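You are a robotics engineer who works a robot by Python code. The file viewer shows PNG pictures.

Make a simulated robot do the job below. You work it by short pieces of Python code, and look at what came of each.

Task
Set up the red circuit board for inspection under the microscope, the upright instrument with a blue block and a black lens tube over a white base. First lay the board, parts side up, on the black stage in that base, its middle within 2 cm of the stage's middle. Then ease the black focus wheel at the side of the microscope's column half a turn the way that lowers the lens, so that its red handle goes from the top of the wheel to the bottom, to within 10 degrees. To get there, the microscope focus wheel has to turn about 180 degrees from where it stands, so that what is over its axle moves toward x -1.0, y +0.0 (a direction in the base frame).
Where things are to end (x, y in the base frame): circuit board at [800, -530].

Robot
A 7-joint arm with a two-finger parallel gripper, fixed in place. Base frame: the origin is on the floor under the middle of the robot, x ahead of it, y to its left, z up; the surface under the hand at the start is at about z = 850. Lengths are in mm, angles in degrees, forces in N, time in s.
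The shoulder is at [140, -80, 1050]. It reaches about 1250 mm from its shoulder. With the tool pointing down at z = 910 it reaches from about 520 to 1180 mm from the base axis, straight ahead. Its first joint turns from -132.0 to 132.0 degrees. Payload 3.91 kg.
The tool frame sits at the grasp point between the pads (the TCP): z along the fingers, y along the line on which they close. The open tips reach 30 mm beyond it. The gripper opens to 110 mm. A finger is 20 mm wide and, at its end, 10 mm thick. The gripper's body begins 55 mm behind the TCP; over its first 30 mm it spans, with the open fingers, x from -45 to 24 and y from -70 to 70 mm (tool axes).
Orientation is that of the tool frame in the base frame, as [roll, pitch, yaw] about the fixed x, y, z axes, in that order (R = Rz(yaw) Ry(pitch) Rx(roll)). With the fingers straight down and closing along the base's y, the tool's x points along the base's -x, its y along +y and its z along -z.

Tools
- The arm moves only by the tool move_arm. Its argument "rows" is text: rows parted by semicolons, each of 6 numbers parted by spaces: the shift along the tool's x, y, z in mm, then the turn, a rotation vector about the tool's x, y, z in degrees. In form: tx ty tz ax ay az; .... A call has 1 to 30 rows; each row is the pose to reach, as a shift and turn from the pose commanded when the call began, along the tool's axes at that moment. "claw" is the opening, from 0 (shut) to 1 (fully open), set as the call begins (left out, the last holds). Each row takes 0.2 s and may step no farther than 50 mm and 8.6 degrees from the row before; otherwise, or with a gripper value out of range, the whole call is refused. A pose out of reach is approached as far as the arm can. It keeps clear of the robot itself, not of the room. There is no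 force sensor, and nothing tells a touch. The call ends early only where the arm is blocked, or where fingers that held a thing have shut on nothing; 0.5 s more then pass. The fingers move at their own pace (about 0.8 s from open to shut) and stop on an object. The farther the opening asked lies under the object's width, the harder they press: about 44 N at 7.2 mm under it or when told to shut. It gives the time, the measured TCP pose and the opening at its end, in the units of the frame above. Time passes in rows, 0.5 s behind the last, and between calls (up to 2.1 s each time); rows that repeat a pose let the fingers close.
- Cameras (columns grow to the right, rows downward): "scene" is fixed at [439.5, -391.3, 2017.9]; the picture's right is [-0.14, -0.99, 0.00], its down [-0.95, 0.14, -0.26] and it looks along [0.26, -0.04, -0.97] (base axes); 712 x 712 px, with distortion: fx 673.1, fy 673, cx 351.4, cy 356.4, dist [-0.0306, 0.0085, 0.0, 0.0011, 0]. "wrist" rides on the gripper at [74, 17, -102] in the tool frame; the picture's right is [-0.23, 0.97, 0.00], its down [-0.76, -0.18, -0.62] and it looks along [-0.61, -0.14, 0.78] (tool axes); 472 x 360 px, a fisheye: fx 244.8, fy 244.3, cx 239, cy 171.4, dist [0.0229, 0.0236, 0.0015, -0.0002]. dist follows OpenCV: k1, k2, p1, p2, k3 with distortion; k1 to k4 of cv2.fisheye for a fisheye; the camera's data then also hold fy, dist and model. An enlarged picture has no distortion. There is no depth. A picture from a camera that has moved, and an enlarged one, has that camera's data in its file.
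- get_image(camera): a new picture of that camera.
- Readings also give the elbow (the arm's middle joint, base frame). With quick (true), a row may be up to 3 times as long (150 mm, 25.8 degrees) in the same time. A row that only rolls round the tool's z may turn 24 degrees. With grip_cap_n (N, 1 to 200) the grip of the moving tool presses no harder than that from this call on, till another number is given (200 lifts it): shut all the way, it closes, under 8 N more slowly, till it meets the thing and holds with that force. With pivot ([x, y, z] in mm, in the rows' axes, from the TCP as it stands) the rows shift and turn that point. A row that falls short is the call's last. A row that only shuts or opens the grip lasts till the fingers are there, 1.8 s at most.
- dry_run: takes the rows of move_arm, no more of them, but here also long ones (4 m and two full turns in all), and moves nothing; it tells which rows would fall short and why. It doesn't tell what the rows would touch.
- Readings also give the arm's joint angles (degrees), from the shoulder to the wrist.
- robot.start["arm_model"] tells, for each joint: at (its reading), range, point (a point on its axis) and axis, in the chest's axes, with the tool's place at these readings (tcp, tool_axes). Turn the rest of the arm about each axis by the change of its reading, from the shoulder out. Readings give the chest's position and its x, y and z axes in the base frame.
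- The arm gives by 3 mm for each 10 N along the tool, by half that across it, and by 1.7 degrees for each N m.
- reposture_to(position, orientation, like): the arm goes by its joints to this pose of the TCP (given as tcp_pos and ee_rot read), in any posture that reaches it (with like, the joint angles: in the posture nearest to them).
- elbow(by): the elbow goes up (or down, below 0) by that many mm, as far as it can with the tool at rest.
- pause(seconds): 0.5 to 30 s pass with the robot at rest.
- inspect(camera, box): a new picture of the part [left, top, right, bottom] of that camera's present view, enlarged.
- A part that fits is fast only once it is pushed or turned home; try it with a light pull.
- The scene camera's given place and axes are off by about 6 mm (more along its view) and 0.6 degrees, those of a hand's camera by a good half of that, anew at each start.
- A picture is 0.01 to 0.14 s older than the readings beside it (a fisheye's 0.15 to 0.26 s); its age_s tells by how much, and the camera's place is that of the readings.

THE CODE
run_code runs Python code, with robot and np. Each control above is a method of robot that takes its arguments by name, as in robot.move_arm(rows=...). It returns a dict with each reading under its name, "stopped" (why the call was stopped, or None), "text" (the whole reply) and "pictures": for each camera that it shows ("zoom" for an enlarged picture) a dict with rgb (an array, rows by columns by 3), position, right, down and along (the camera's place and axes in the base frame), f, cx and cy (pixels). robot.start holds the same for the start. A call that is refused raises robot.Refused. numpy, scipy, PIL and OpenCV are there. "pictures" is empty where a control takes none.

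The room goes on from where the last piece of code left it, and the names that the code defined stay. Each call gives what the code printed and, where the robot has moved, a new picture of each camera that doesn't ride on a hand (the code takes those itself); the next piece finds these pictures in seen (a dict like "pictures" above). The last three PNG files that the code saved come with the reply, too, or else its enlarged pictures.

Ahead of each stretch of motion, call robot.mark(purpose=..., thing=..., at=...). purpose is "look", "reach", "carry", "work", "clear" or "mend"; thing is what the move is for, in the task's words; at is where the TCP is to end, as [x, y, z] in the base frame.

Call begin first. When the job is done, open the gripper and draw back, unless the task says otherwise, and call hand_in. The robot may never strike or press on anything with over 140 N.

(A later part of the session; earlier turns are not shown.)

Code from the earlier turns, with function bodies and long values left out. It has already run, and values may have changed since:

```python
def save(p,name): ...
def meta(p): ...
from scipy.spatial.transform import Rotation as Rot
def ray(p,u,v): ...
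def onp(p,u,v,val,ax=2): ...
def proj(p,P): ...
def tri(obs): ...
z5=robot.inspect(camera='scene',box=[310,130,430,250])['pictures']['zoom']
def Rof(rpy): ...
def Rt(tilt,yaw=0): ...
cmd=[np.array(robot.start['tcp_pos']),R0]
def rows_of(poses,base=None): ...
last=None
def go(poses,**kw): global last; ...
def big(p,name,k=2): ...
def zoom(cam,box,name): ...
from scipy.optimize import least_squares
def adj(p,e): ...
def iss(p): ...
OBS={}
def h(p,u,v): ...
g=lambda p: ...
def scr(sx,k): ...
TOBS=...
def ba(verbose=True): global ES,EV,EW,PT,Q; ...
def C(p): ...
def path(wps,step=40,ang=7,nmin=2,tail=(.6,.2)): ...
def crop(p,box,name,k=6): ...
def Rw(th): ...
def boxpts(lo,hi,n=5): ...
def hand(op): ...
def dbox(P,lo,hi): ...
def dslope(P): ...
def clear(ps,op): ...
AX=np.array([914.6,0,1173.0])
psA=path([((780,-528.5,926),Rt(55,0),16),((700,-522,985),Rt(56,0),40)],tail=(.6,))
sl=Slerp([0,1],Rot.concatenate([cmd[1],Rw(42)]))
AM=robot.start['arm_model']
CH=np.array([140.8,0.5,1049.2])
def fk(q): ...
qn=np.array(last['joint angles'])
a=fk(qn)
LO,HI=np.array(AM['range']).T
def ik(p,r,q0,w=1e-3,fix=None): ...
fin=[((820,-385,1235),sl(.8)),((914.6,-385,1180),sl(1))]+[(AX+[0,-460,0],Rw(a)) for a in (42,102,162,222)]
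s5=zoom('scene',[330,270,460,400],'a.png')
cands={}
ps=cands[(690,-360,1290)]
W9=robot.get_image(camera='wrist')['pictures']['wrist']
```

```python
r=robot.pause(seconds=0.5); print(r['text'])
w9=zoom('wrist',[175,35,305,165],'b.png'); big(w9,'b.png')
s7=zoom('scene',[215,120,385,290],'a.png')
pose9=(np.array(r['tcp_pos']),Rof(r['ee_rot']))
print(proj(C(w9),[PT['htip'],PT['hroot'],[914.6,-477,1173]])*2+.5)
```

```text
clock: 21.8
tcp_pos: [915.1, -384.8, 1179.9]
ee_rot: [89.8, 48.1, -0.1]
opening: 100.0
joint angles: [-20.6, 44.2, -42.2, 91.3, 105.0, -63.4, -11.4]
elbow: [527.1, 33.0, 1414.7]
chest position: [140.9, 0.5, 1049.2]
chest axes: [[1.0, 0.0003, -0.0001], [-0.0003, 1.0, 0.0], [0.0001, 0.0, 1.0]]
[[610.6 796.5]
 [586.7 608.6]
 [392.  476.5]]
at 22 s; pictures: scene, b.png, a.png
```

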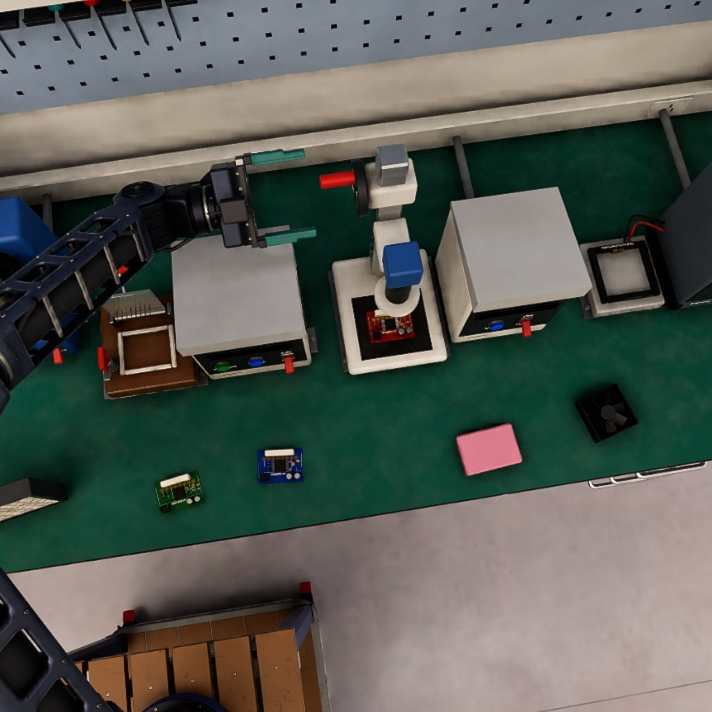

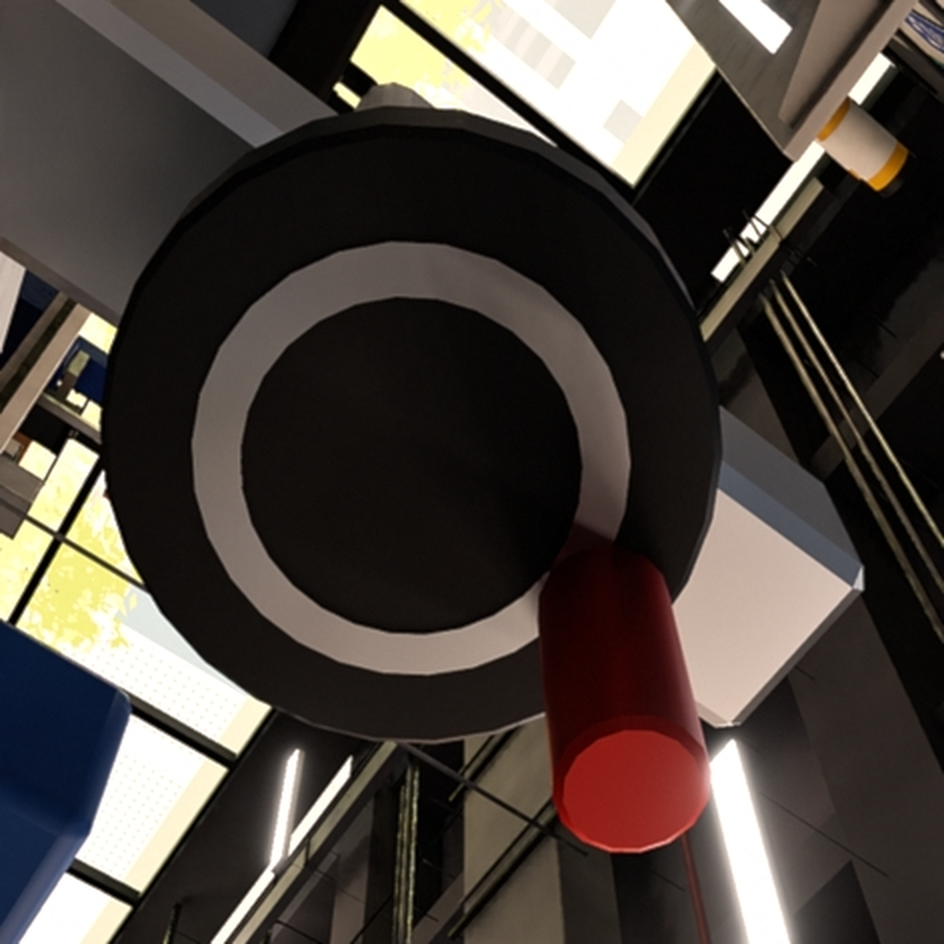

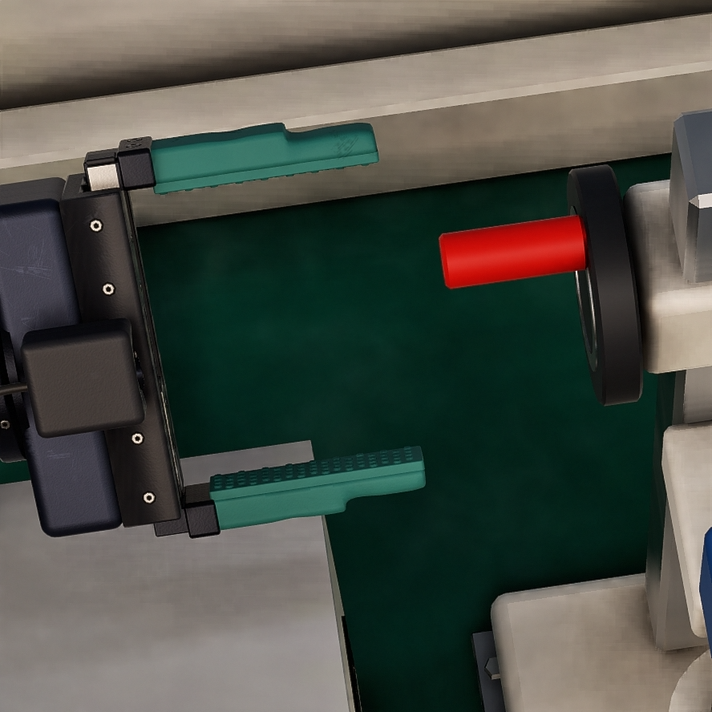

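```python
OBS['htip'].append(h(w9,632,789))
for k,uv in enumerate([(96,225),(108,289),(137,439),(149,498)]): TOBS.append(((s7,*uv),pose9,scr(-1,k)))
ba(False); print(PT['htip'],PT['hroot'],tri([(C(p),u,v) for p,u,v in OBS['htip']]))
def circ(p,uvs,y):
    P=np.array([onp(*h(C(p),*uv),y,1) for uv in uvs])[:,[0,2]]
    s=least_squares(lambda x:np.linalg.norm(P-x[:2],axis=1)-x[2],[914,1173,30]); return s.x,s.fun
yf=PT['hroot'][1]
print(circ(w9,[(410,297),(241,455),(415,633),(582,460),(290,342),(290,585)],yf))
print(circ(w9,[(410,241),(192,455),(415,674),(631,460)],yf))
print(circ(w9,[(103,440),(430,740),(721,440),(205,660),(410,127),(690,575)],yf))
print('tip',onp(*h(C(w9),632,789),PT['htip'][1],1))
print('rim y',onp(C(z5),268,280,1212),onp(C(z5),322,272,1212),'housing',onp(C(z5),330,280,1197))
```

```text
cost 18.223312382721314 [  7.64   4.57 -22.24   0.57   0.22   0.64] [ 2.55  0.7  -0.03 -0.07 -0.22 -0.21] [ 23.35  45.76  25.16 -63.6    9.85  29.52  45.36]
[array([ 4.55,  1.7 , -0.33,  0.31, -0.  , -0.22]), array([-0.11,  0.04,  0.15, -0.03, -0.04, -0.01]), array([ 0.07, -0.07, -0.  ,  0.03,  0.01,  0.08]), array([ 0.03,  0.01, -0.  , -0.  ,  0.  ,  0.  ])]
[ 915.5 -431.5 1206.1] [ 915.4 -479.1 1206.3] (array([ 915.5, -431.7, 1206.2]), [np.float64(0.3), np.float64(0.3), np.float64(0.0)])
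(array([ 915.1, 1175.5,   21.7]), array([-0.1, -0.2, -0.2,  0.1,  0.1,  0.3]))
(array([ 915.2, 1175.6,   27.8]), array([-0.,  0., -0.,  0.]))
(array([ 915.7, 1175.3,   39. ]), array([-0. , -0.2,  0. ,  0.2, -0.1,  0.1]))
tip [ 915.5 -431.5 1206.1]
rim y [ 912.2 -479.4 1212. ] [ 912.3 -492.2 1212. ] housing [ 918.7 -495.5 1197. ]
at 22 s; pictures: none, as the robot has not moved
```

```python
ps=path([((914.9,-425,1176),Rw(39),28),((914.9,-461,1175.6),Rw(38),18)])
r=go(ps)
s8=zoom('scene',[270,120,420,270],'a.png')
W10=robot.get_image(camera='wrist')['pictures']['wrist']; big(W10,'w1.png')
```

```text
clock: 23.3
tcp_pos: [915.2, -459.7, 1176.3]
ee_rot: [89.8, 51.9, -0.1]
opening: 100.0
joint angles: [-15.0, 46.1, -43.0, 89.0, 103.2, -58.5, -14.7]
elbow: [544.9, -1.8, 1401.4]
joints allow a turn about the tool's z of: [220.0, -150.0]
chest position: [140.9, 0.5, 1049.2]
chest axes: [[1.0, 0.0003, -0.0001], [-0.0003, 1.0, 0.0001], [0.0001, -0.0001, 1.0]]
cmd [ 914.9 -461.  1175.6] [90. 52.  0.] stopped None
at 23 s; pictures: scene, a.png, w1.png
```

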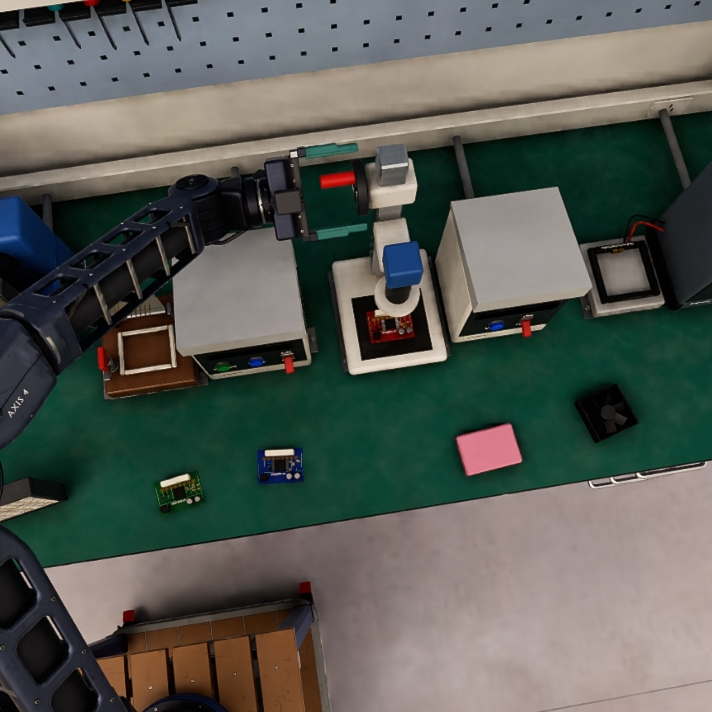

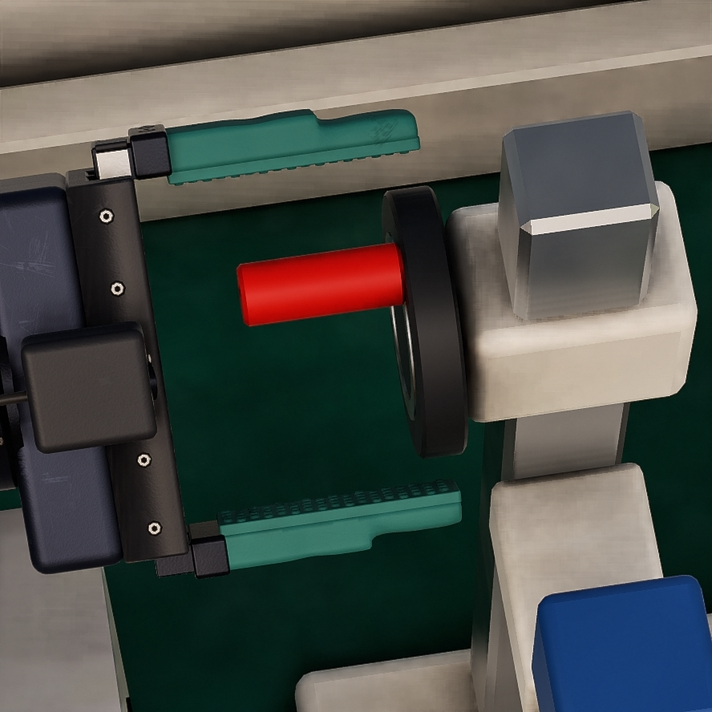

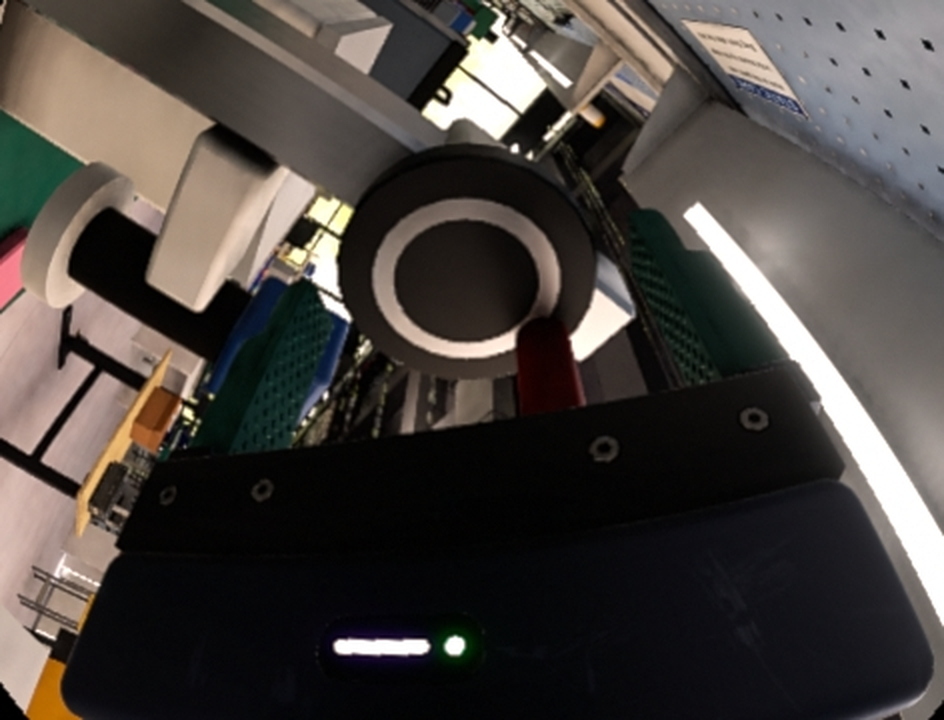

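```python
r=go([(cmd[0]+[0,-.5,-.3],cmd[1])],claw=0,grip_cap_n=25)
s8=zoom('scene',[270,120,420,270],'a.png')
w11=zoom('wrist',[140,55,340,215],'b.png'); big(w11,'b.png')
w=np.r_[.3,.7,np.ones(22),.7,.4,.2]; th=np.cumsum(w)/w.sum()*180.5
pt=[(cmd[0].copy(),Rw(38+a)) for a in th]
def rollrows(th): return '; '.join('0 0 0 0 0 %.2f'%a for a in th)
print(robot.dry_run(rows=rollrows(th))['text'])
print(min(dslope(p_+r_.apply(H)).min() for p_,r_ in pt for H in hand(79).values()))
```

```text
clock: 25.0
tcp_pos: [914.6, -461.3, 1174.7]
ee_rot: [89.8, 51.9, -0.1]
opening: 79.2
joint angles: [-15.0, 46.1, -43.0, 89.1, 103.1, -58.4, -14.5]
elbow: [544.8, -3.7, 1403.4]
joints allow a turn about the tool's z of: [220.0, -150.0]
chest position: [140.9, 0.5, 1049.2]
chest axes: [[1.0, 0.0003, 0.0], [-0.0003, 1.0, 0.0], [0.0, 0.0, 1.0]]
cmd [ 914.9 -461.5 1175.3] [90. 52.  0.] stopped None
every row is in reach
25.19584337467404
at 25 s; pictures: scene, a.png, b.png
```

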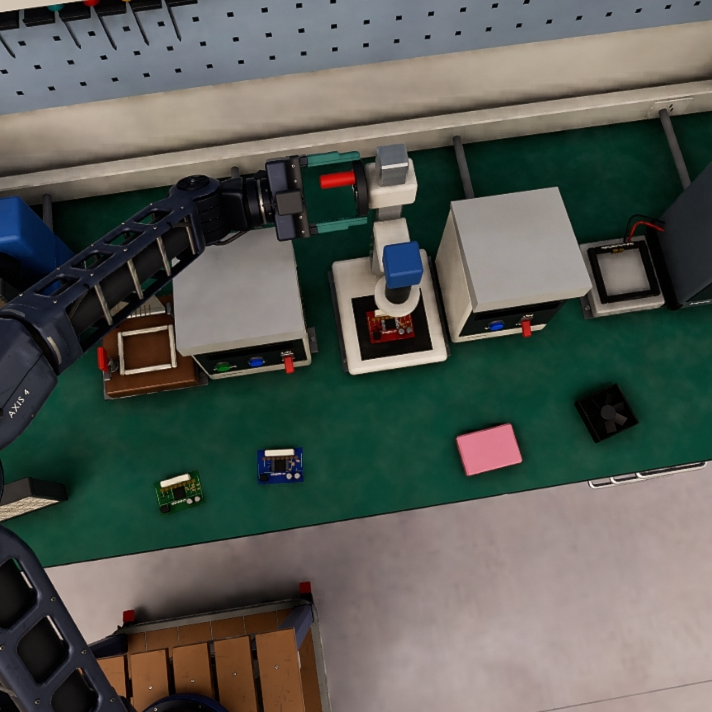

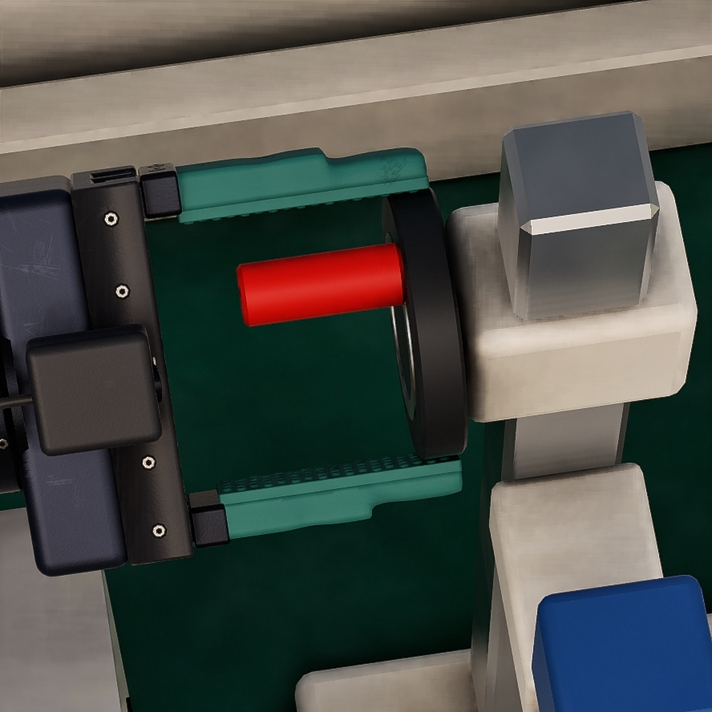

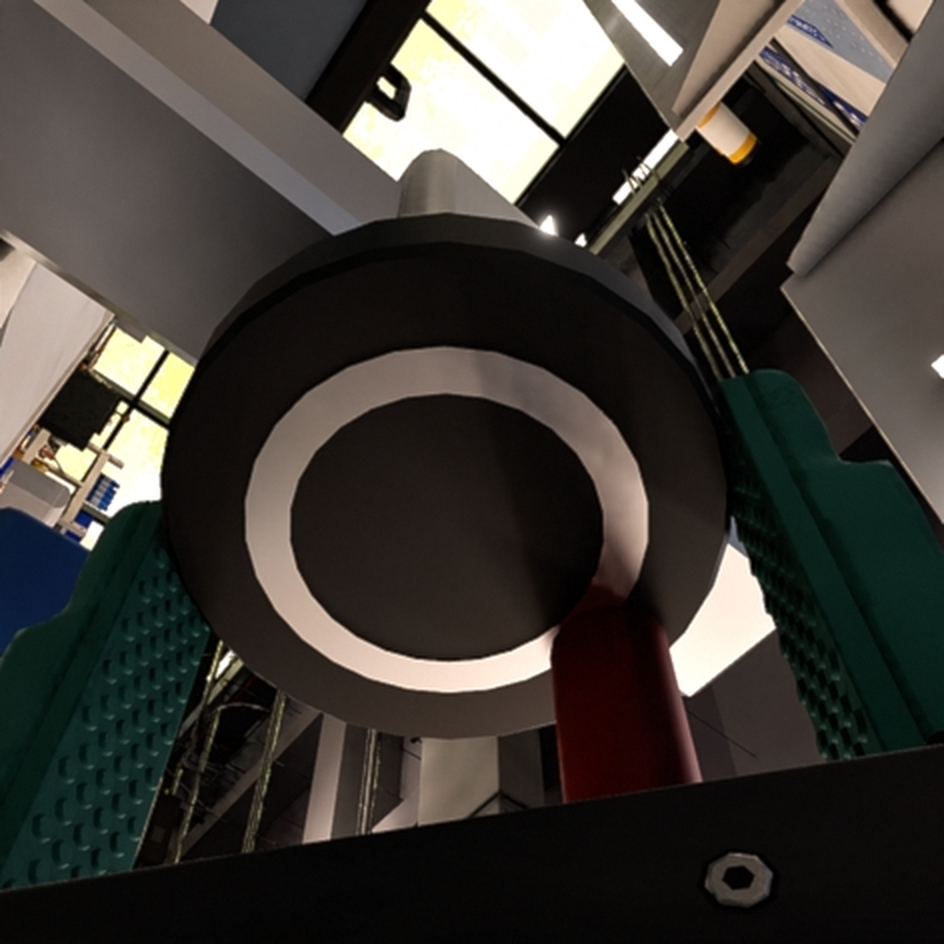

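```python
print('top moves',np.cross(cmd[1].apply([0,0,1]),[0,0,1]))
robot.mark(purpose='work',thing='microscope focus wheel',at=[914.9,-461.5,1175.3])
r=robot.move_arm(rows=rollrows(th)); last=r; print(r['text'],r['stopped']); cmd[1]=Rw(38+th[-1]); print(cmd[1].as_euler('xyz',degrees=True))
s9=zoom('scene',[270,120,420,270],'a.png')
w12=zoom('wrist',[140,55,340,215],'b.png'); big(w12,'b.png')
```

```text
top moves [-1. -0.  0.]
clock: 30.6
tcp_pos: [914.7, -461.0, 1174.0]
ee_rot: [-90.4, -51.5, -179.4]
opening: 79.4
joint angles: [-24.3, 55.3, -61.9, 89.2, 118.9, -46.2, 159.8]
elbow: [573.4, 71.9, 1341.8]
joints allow a turn about the tool's z of: [40.0, -340.0]
chest position: [141.1, 0.4, 1049.2]
chest axes: [[1.0, 0.0003, -0.0002], [-0.0003, 1.0, 0.0001], [0.0002, -0.0001, 1.0]] None
[ -90.   -51.5 -180. ]
at 31 s; pictures: scene, a.png, b.png
```

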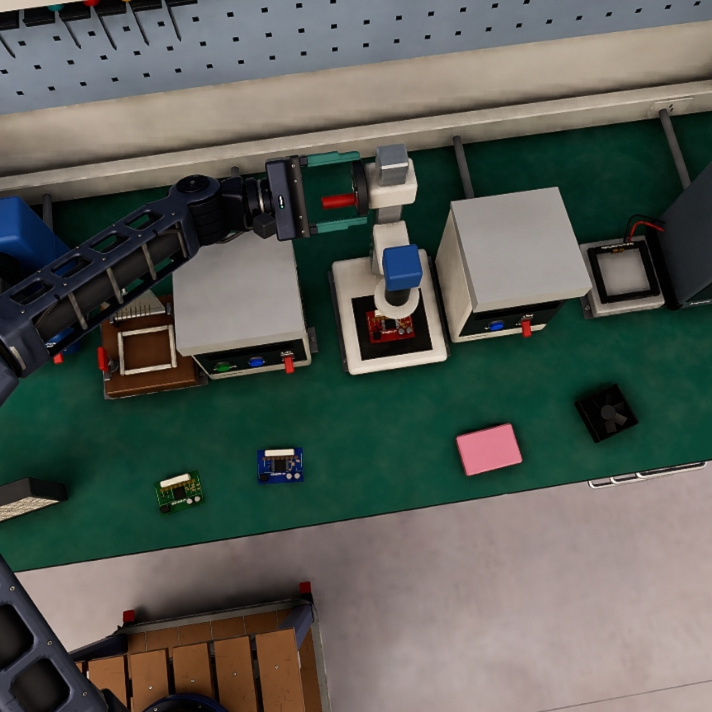

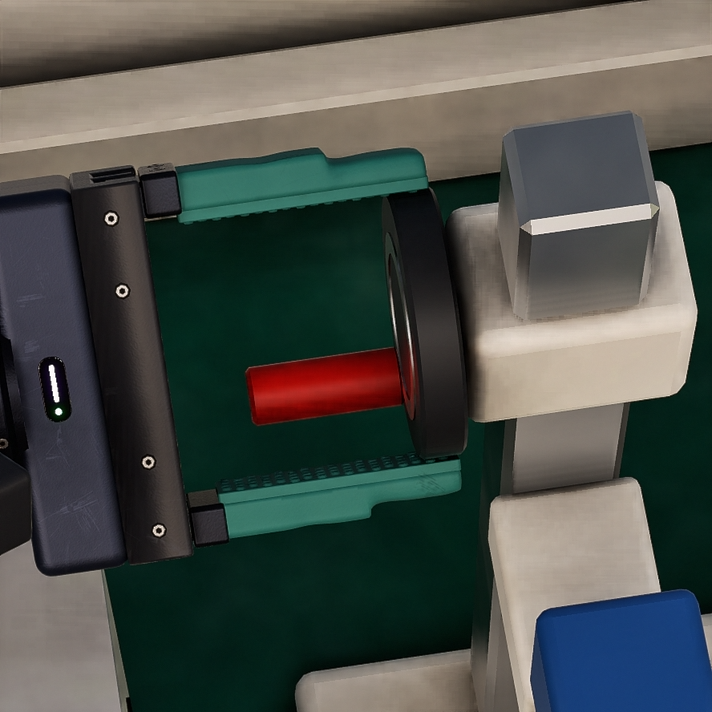

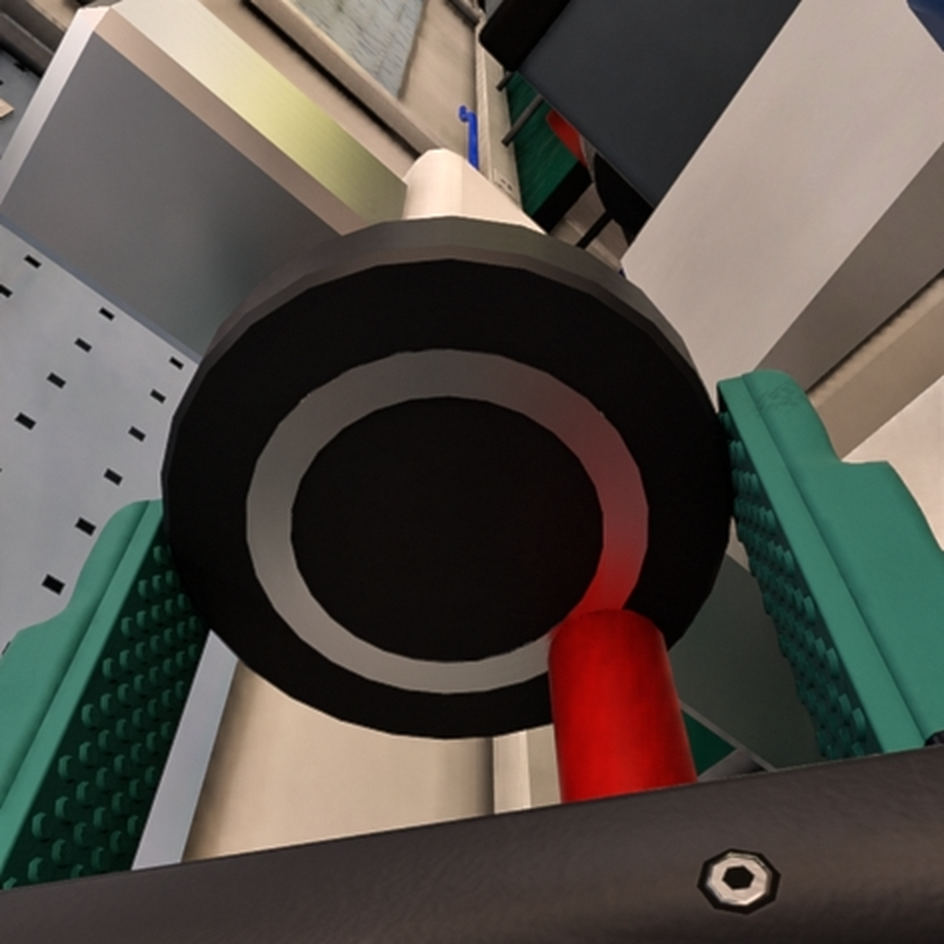

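```python
hp=onp(C(s9),250,397,-431.5,1); ang=lambda p:np.degrees(np.arctan2(-(p[0]-915.3),p[2]-1175.4))%360
hp=onp(C(s9),250,397,1144.7); print(hp,ang(hp))
if abs(ang(hp)-180)<5:
    robot.mark(purpose='clear',thing='microscope focus wheel',at=[895,-335,1250])
    go([tuple(cmd)],claw=0.93)
    ps=path([((914.9,-425,1176),cmd[1],26),((914,-388,1183),cmd[1],30),((895,-335,1250),cmd[1],40)])
    d=robot.dry_run(rows=rows_of(ps))['text']; print(d,min(dslope(p_+r_.apply(H)).min() for p_,r_ in ps for H in hand(102).values()))
    if d.startswith('every') and last['opening']>98: go(ps)
    s10=zoom('scene',[270,120,420,270],'a.png')
    s11=zoom('scene',[330,270,460,400],'b.png')
    W13=robot.get_image(camera='wrist')['pictures']['wrist']; big(W13,'w1.png')
    for a in (170,180,190): print(a,proj(C(s10),[915.3-30.7*np.sin(np.radians(a)),-431.5,1175.4+30.7*np.cos(np.radians(a))]))
```

```text
[ 915.7 -431.6 1144.7] 180.79854899300594
clock: 31.4
tcp_pos: [913.3, -460.4, 1174.9]
ee_rot: [-89.7, -51.5, -179.9]
opening: 101.9
joint angles: [-24.4, 55.5, -62.2, 89.3, 118.6, -46.2, 160.3]
elbow: [570.9, 75.8, 1340.1]
joints allow a turn about the tool's z of: [40.0, -340.0]
chest position: [140.9, 0.5, 1049.2]
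chest axes: [[1.0, 0.0003, -0.0001], [-0.0003, 1.0, 0.0], [0.0001, 0.0, 1.0]]
cmd [ 914.9 -461.5 1175.3] [ -90.   -51.5 -180. ] stopped None
every row is in reach 30.822520675400483
clock: 33.3
tcp_pos: [895.3, -333.4, 1252.6]
ee_rot: [-89.9, -51.6, -179.9]
opening: 101.9
joint angles: [-36.6, 47.5, -63.8, 92.8, 119.7, -55.6, 154.3]
elbow: [489.8, 134.2, 1398.6]
joints allow a turn about the tool's z of: [40.0, -330.0]
chest position: [140.9, 0.5, 1049.2]
chest axes: [[1.0, 0.0003, -0.0001], [-0.0003, 1.0, 0.0], [0.0001, 0.0, 1.0]]
cmd [ 895. -335. 1250.] [ -90.   -51.5 -180. ] stopped None
170 [[252.4 412.7]]
180 [[250.  398.2]]
190 [[247.5 382.3]]
at 33 s; pictures: scene, a.png, b.png, w1.png
```

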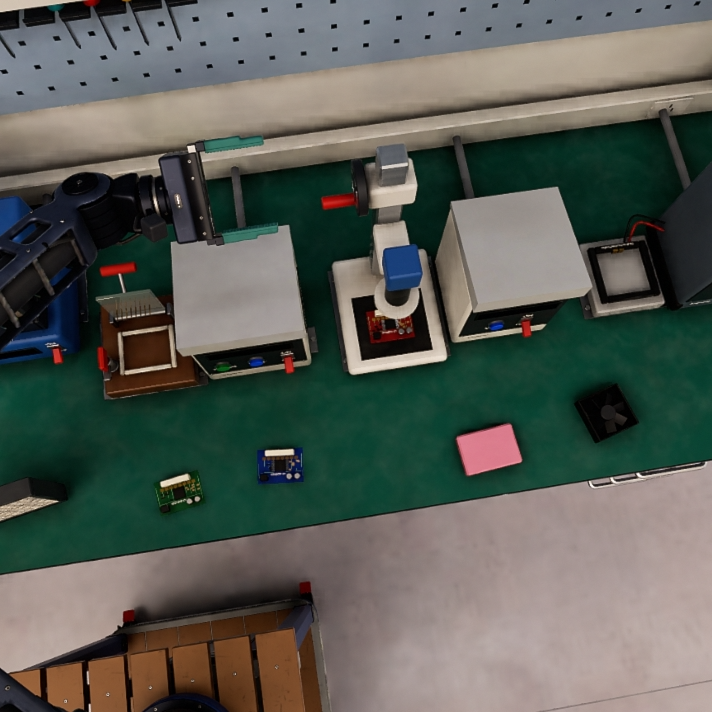

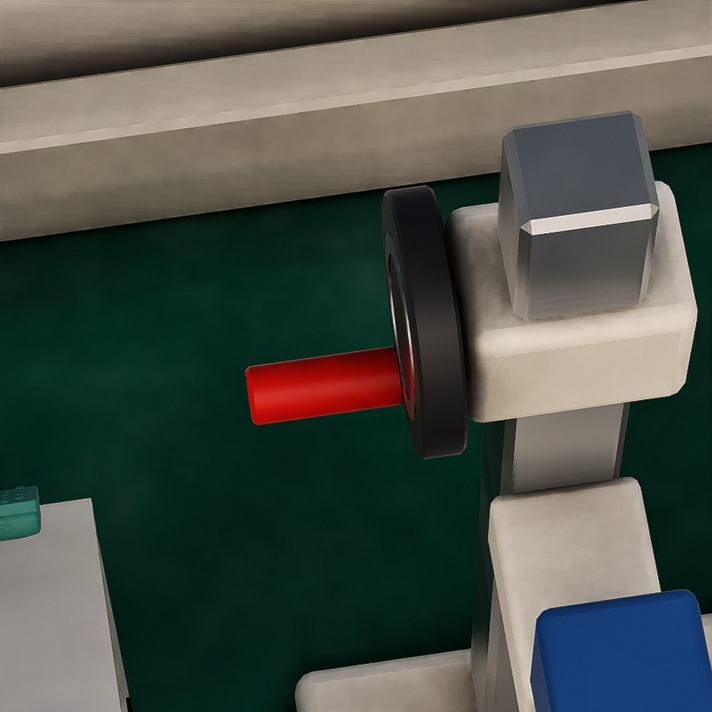

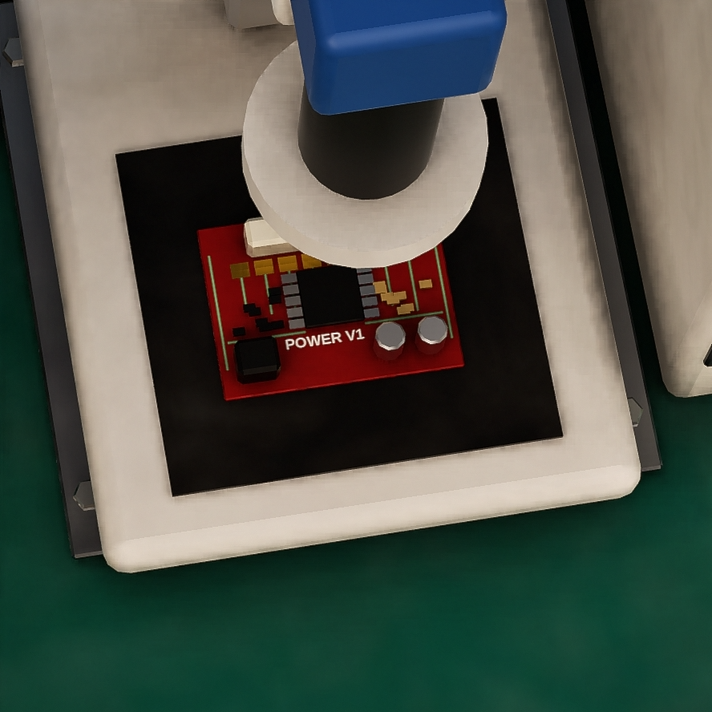

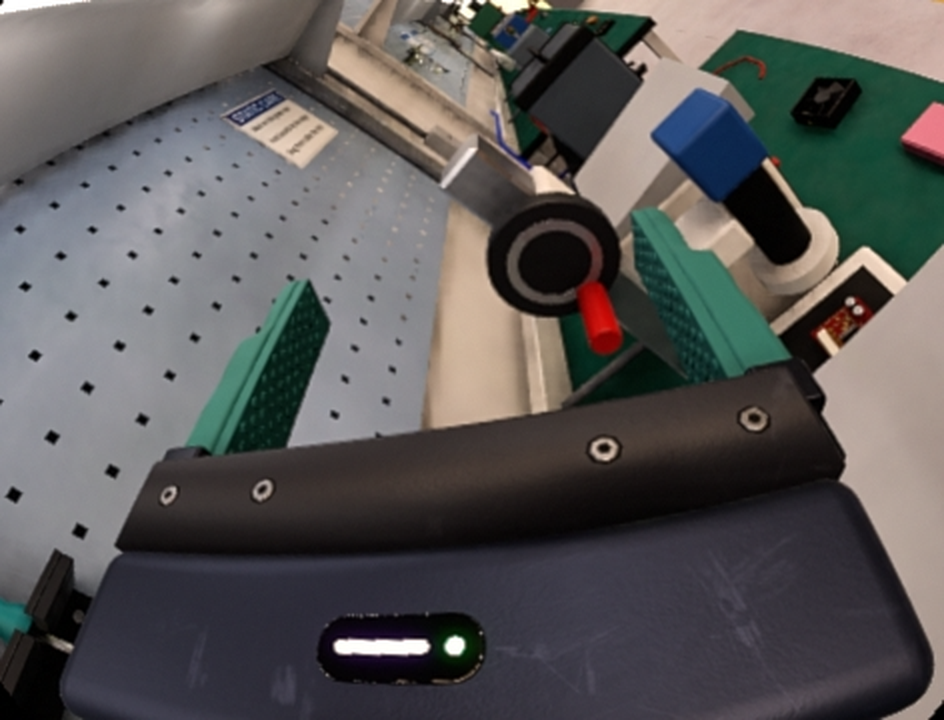

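Request:
hand_in()

```text
Handed in.
```

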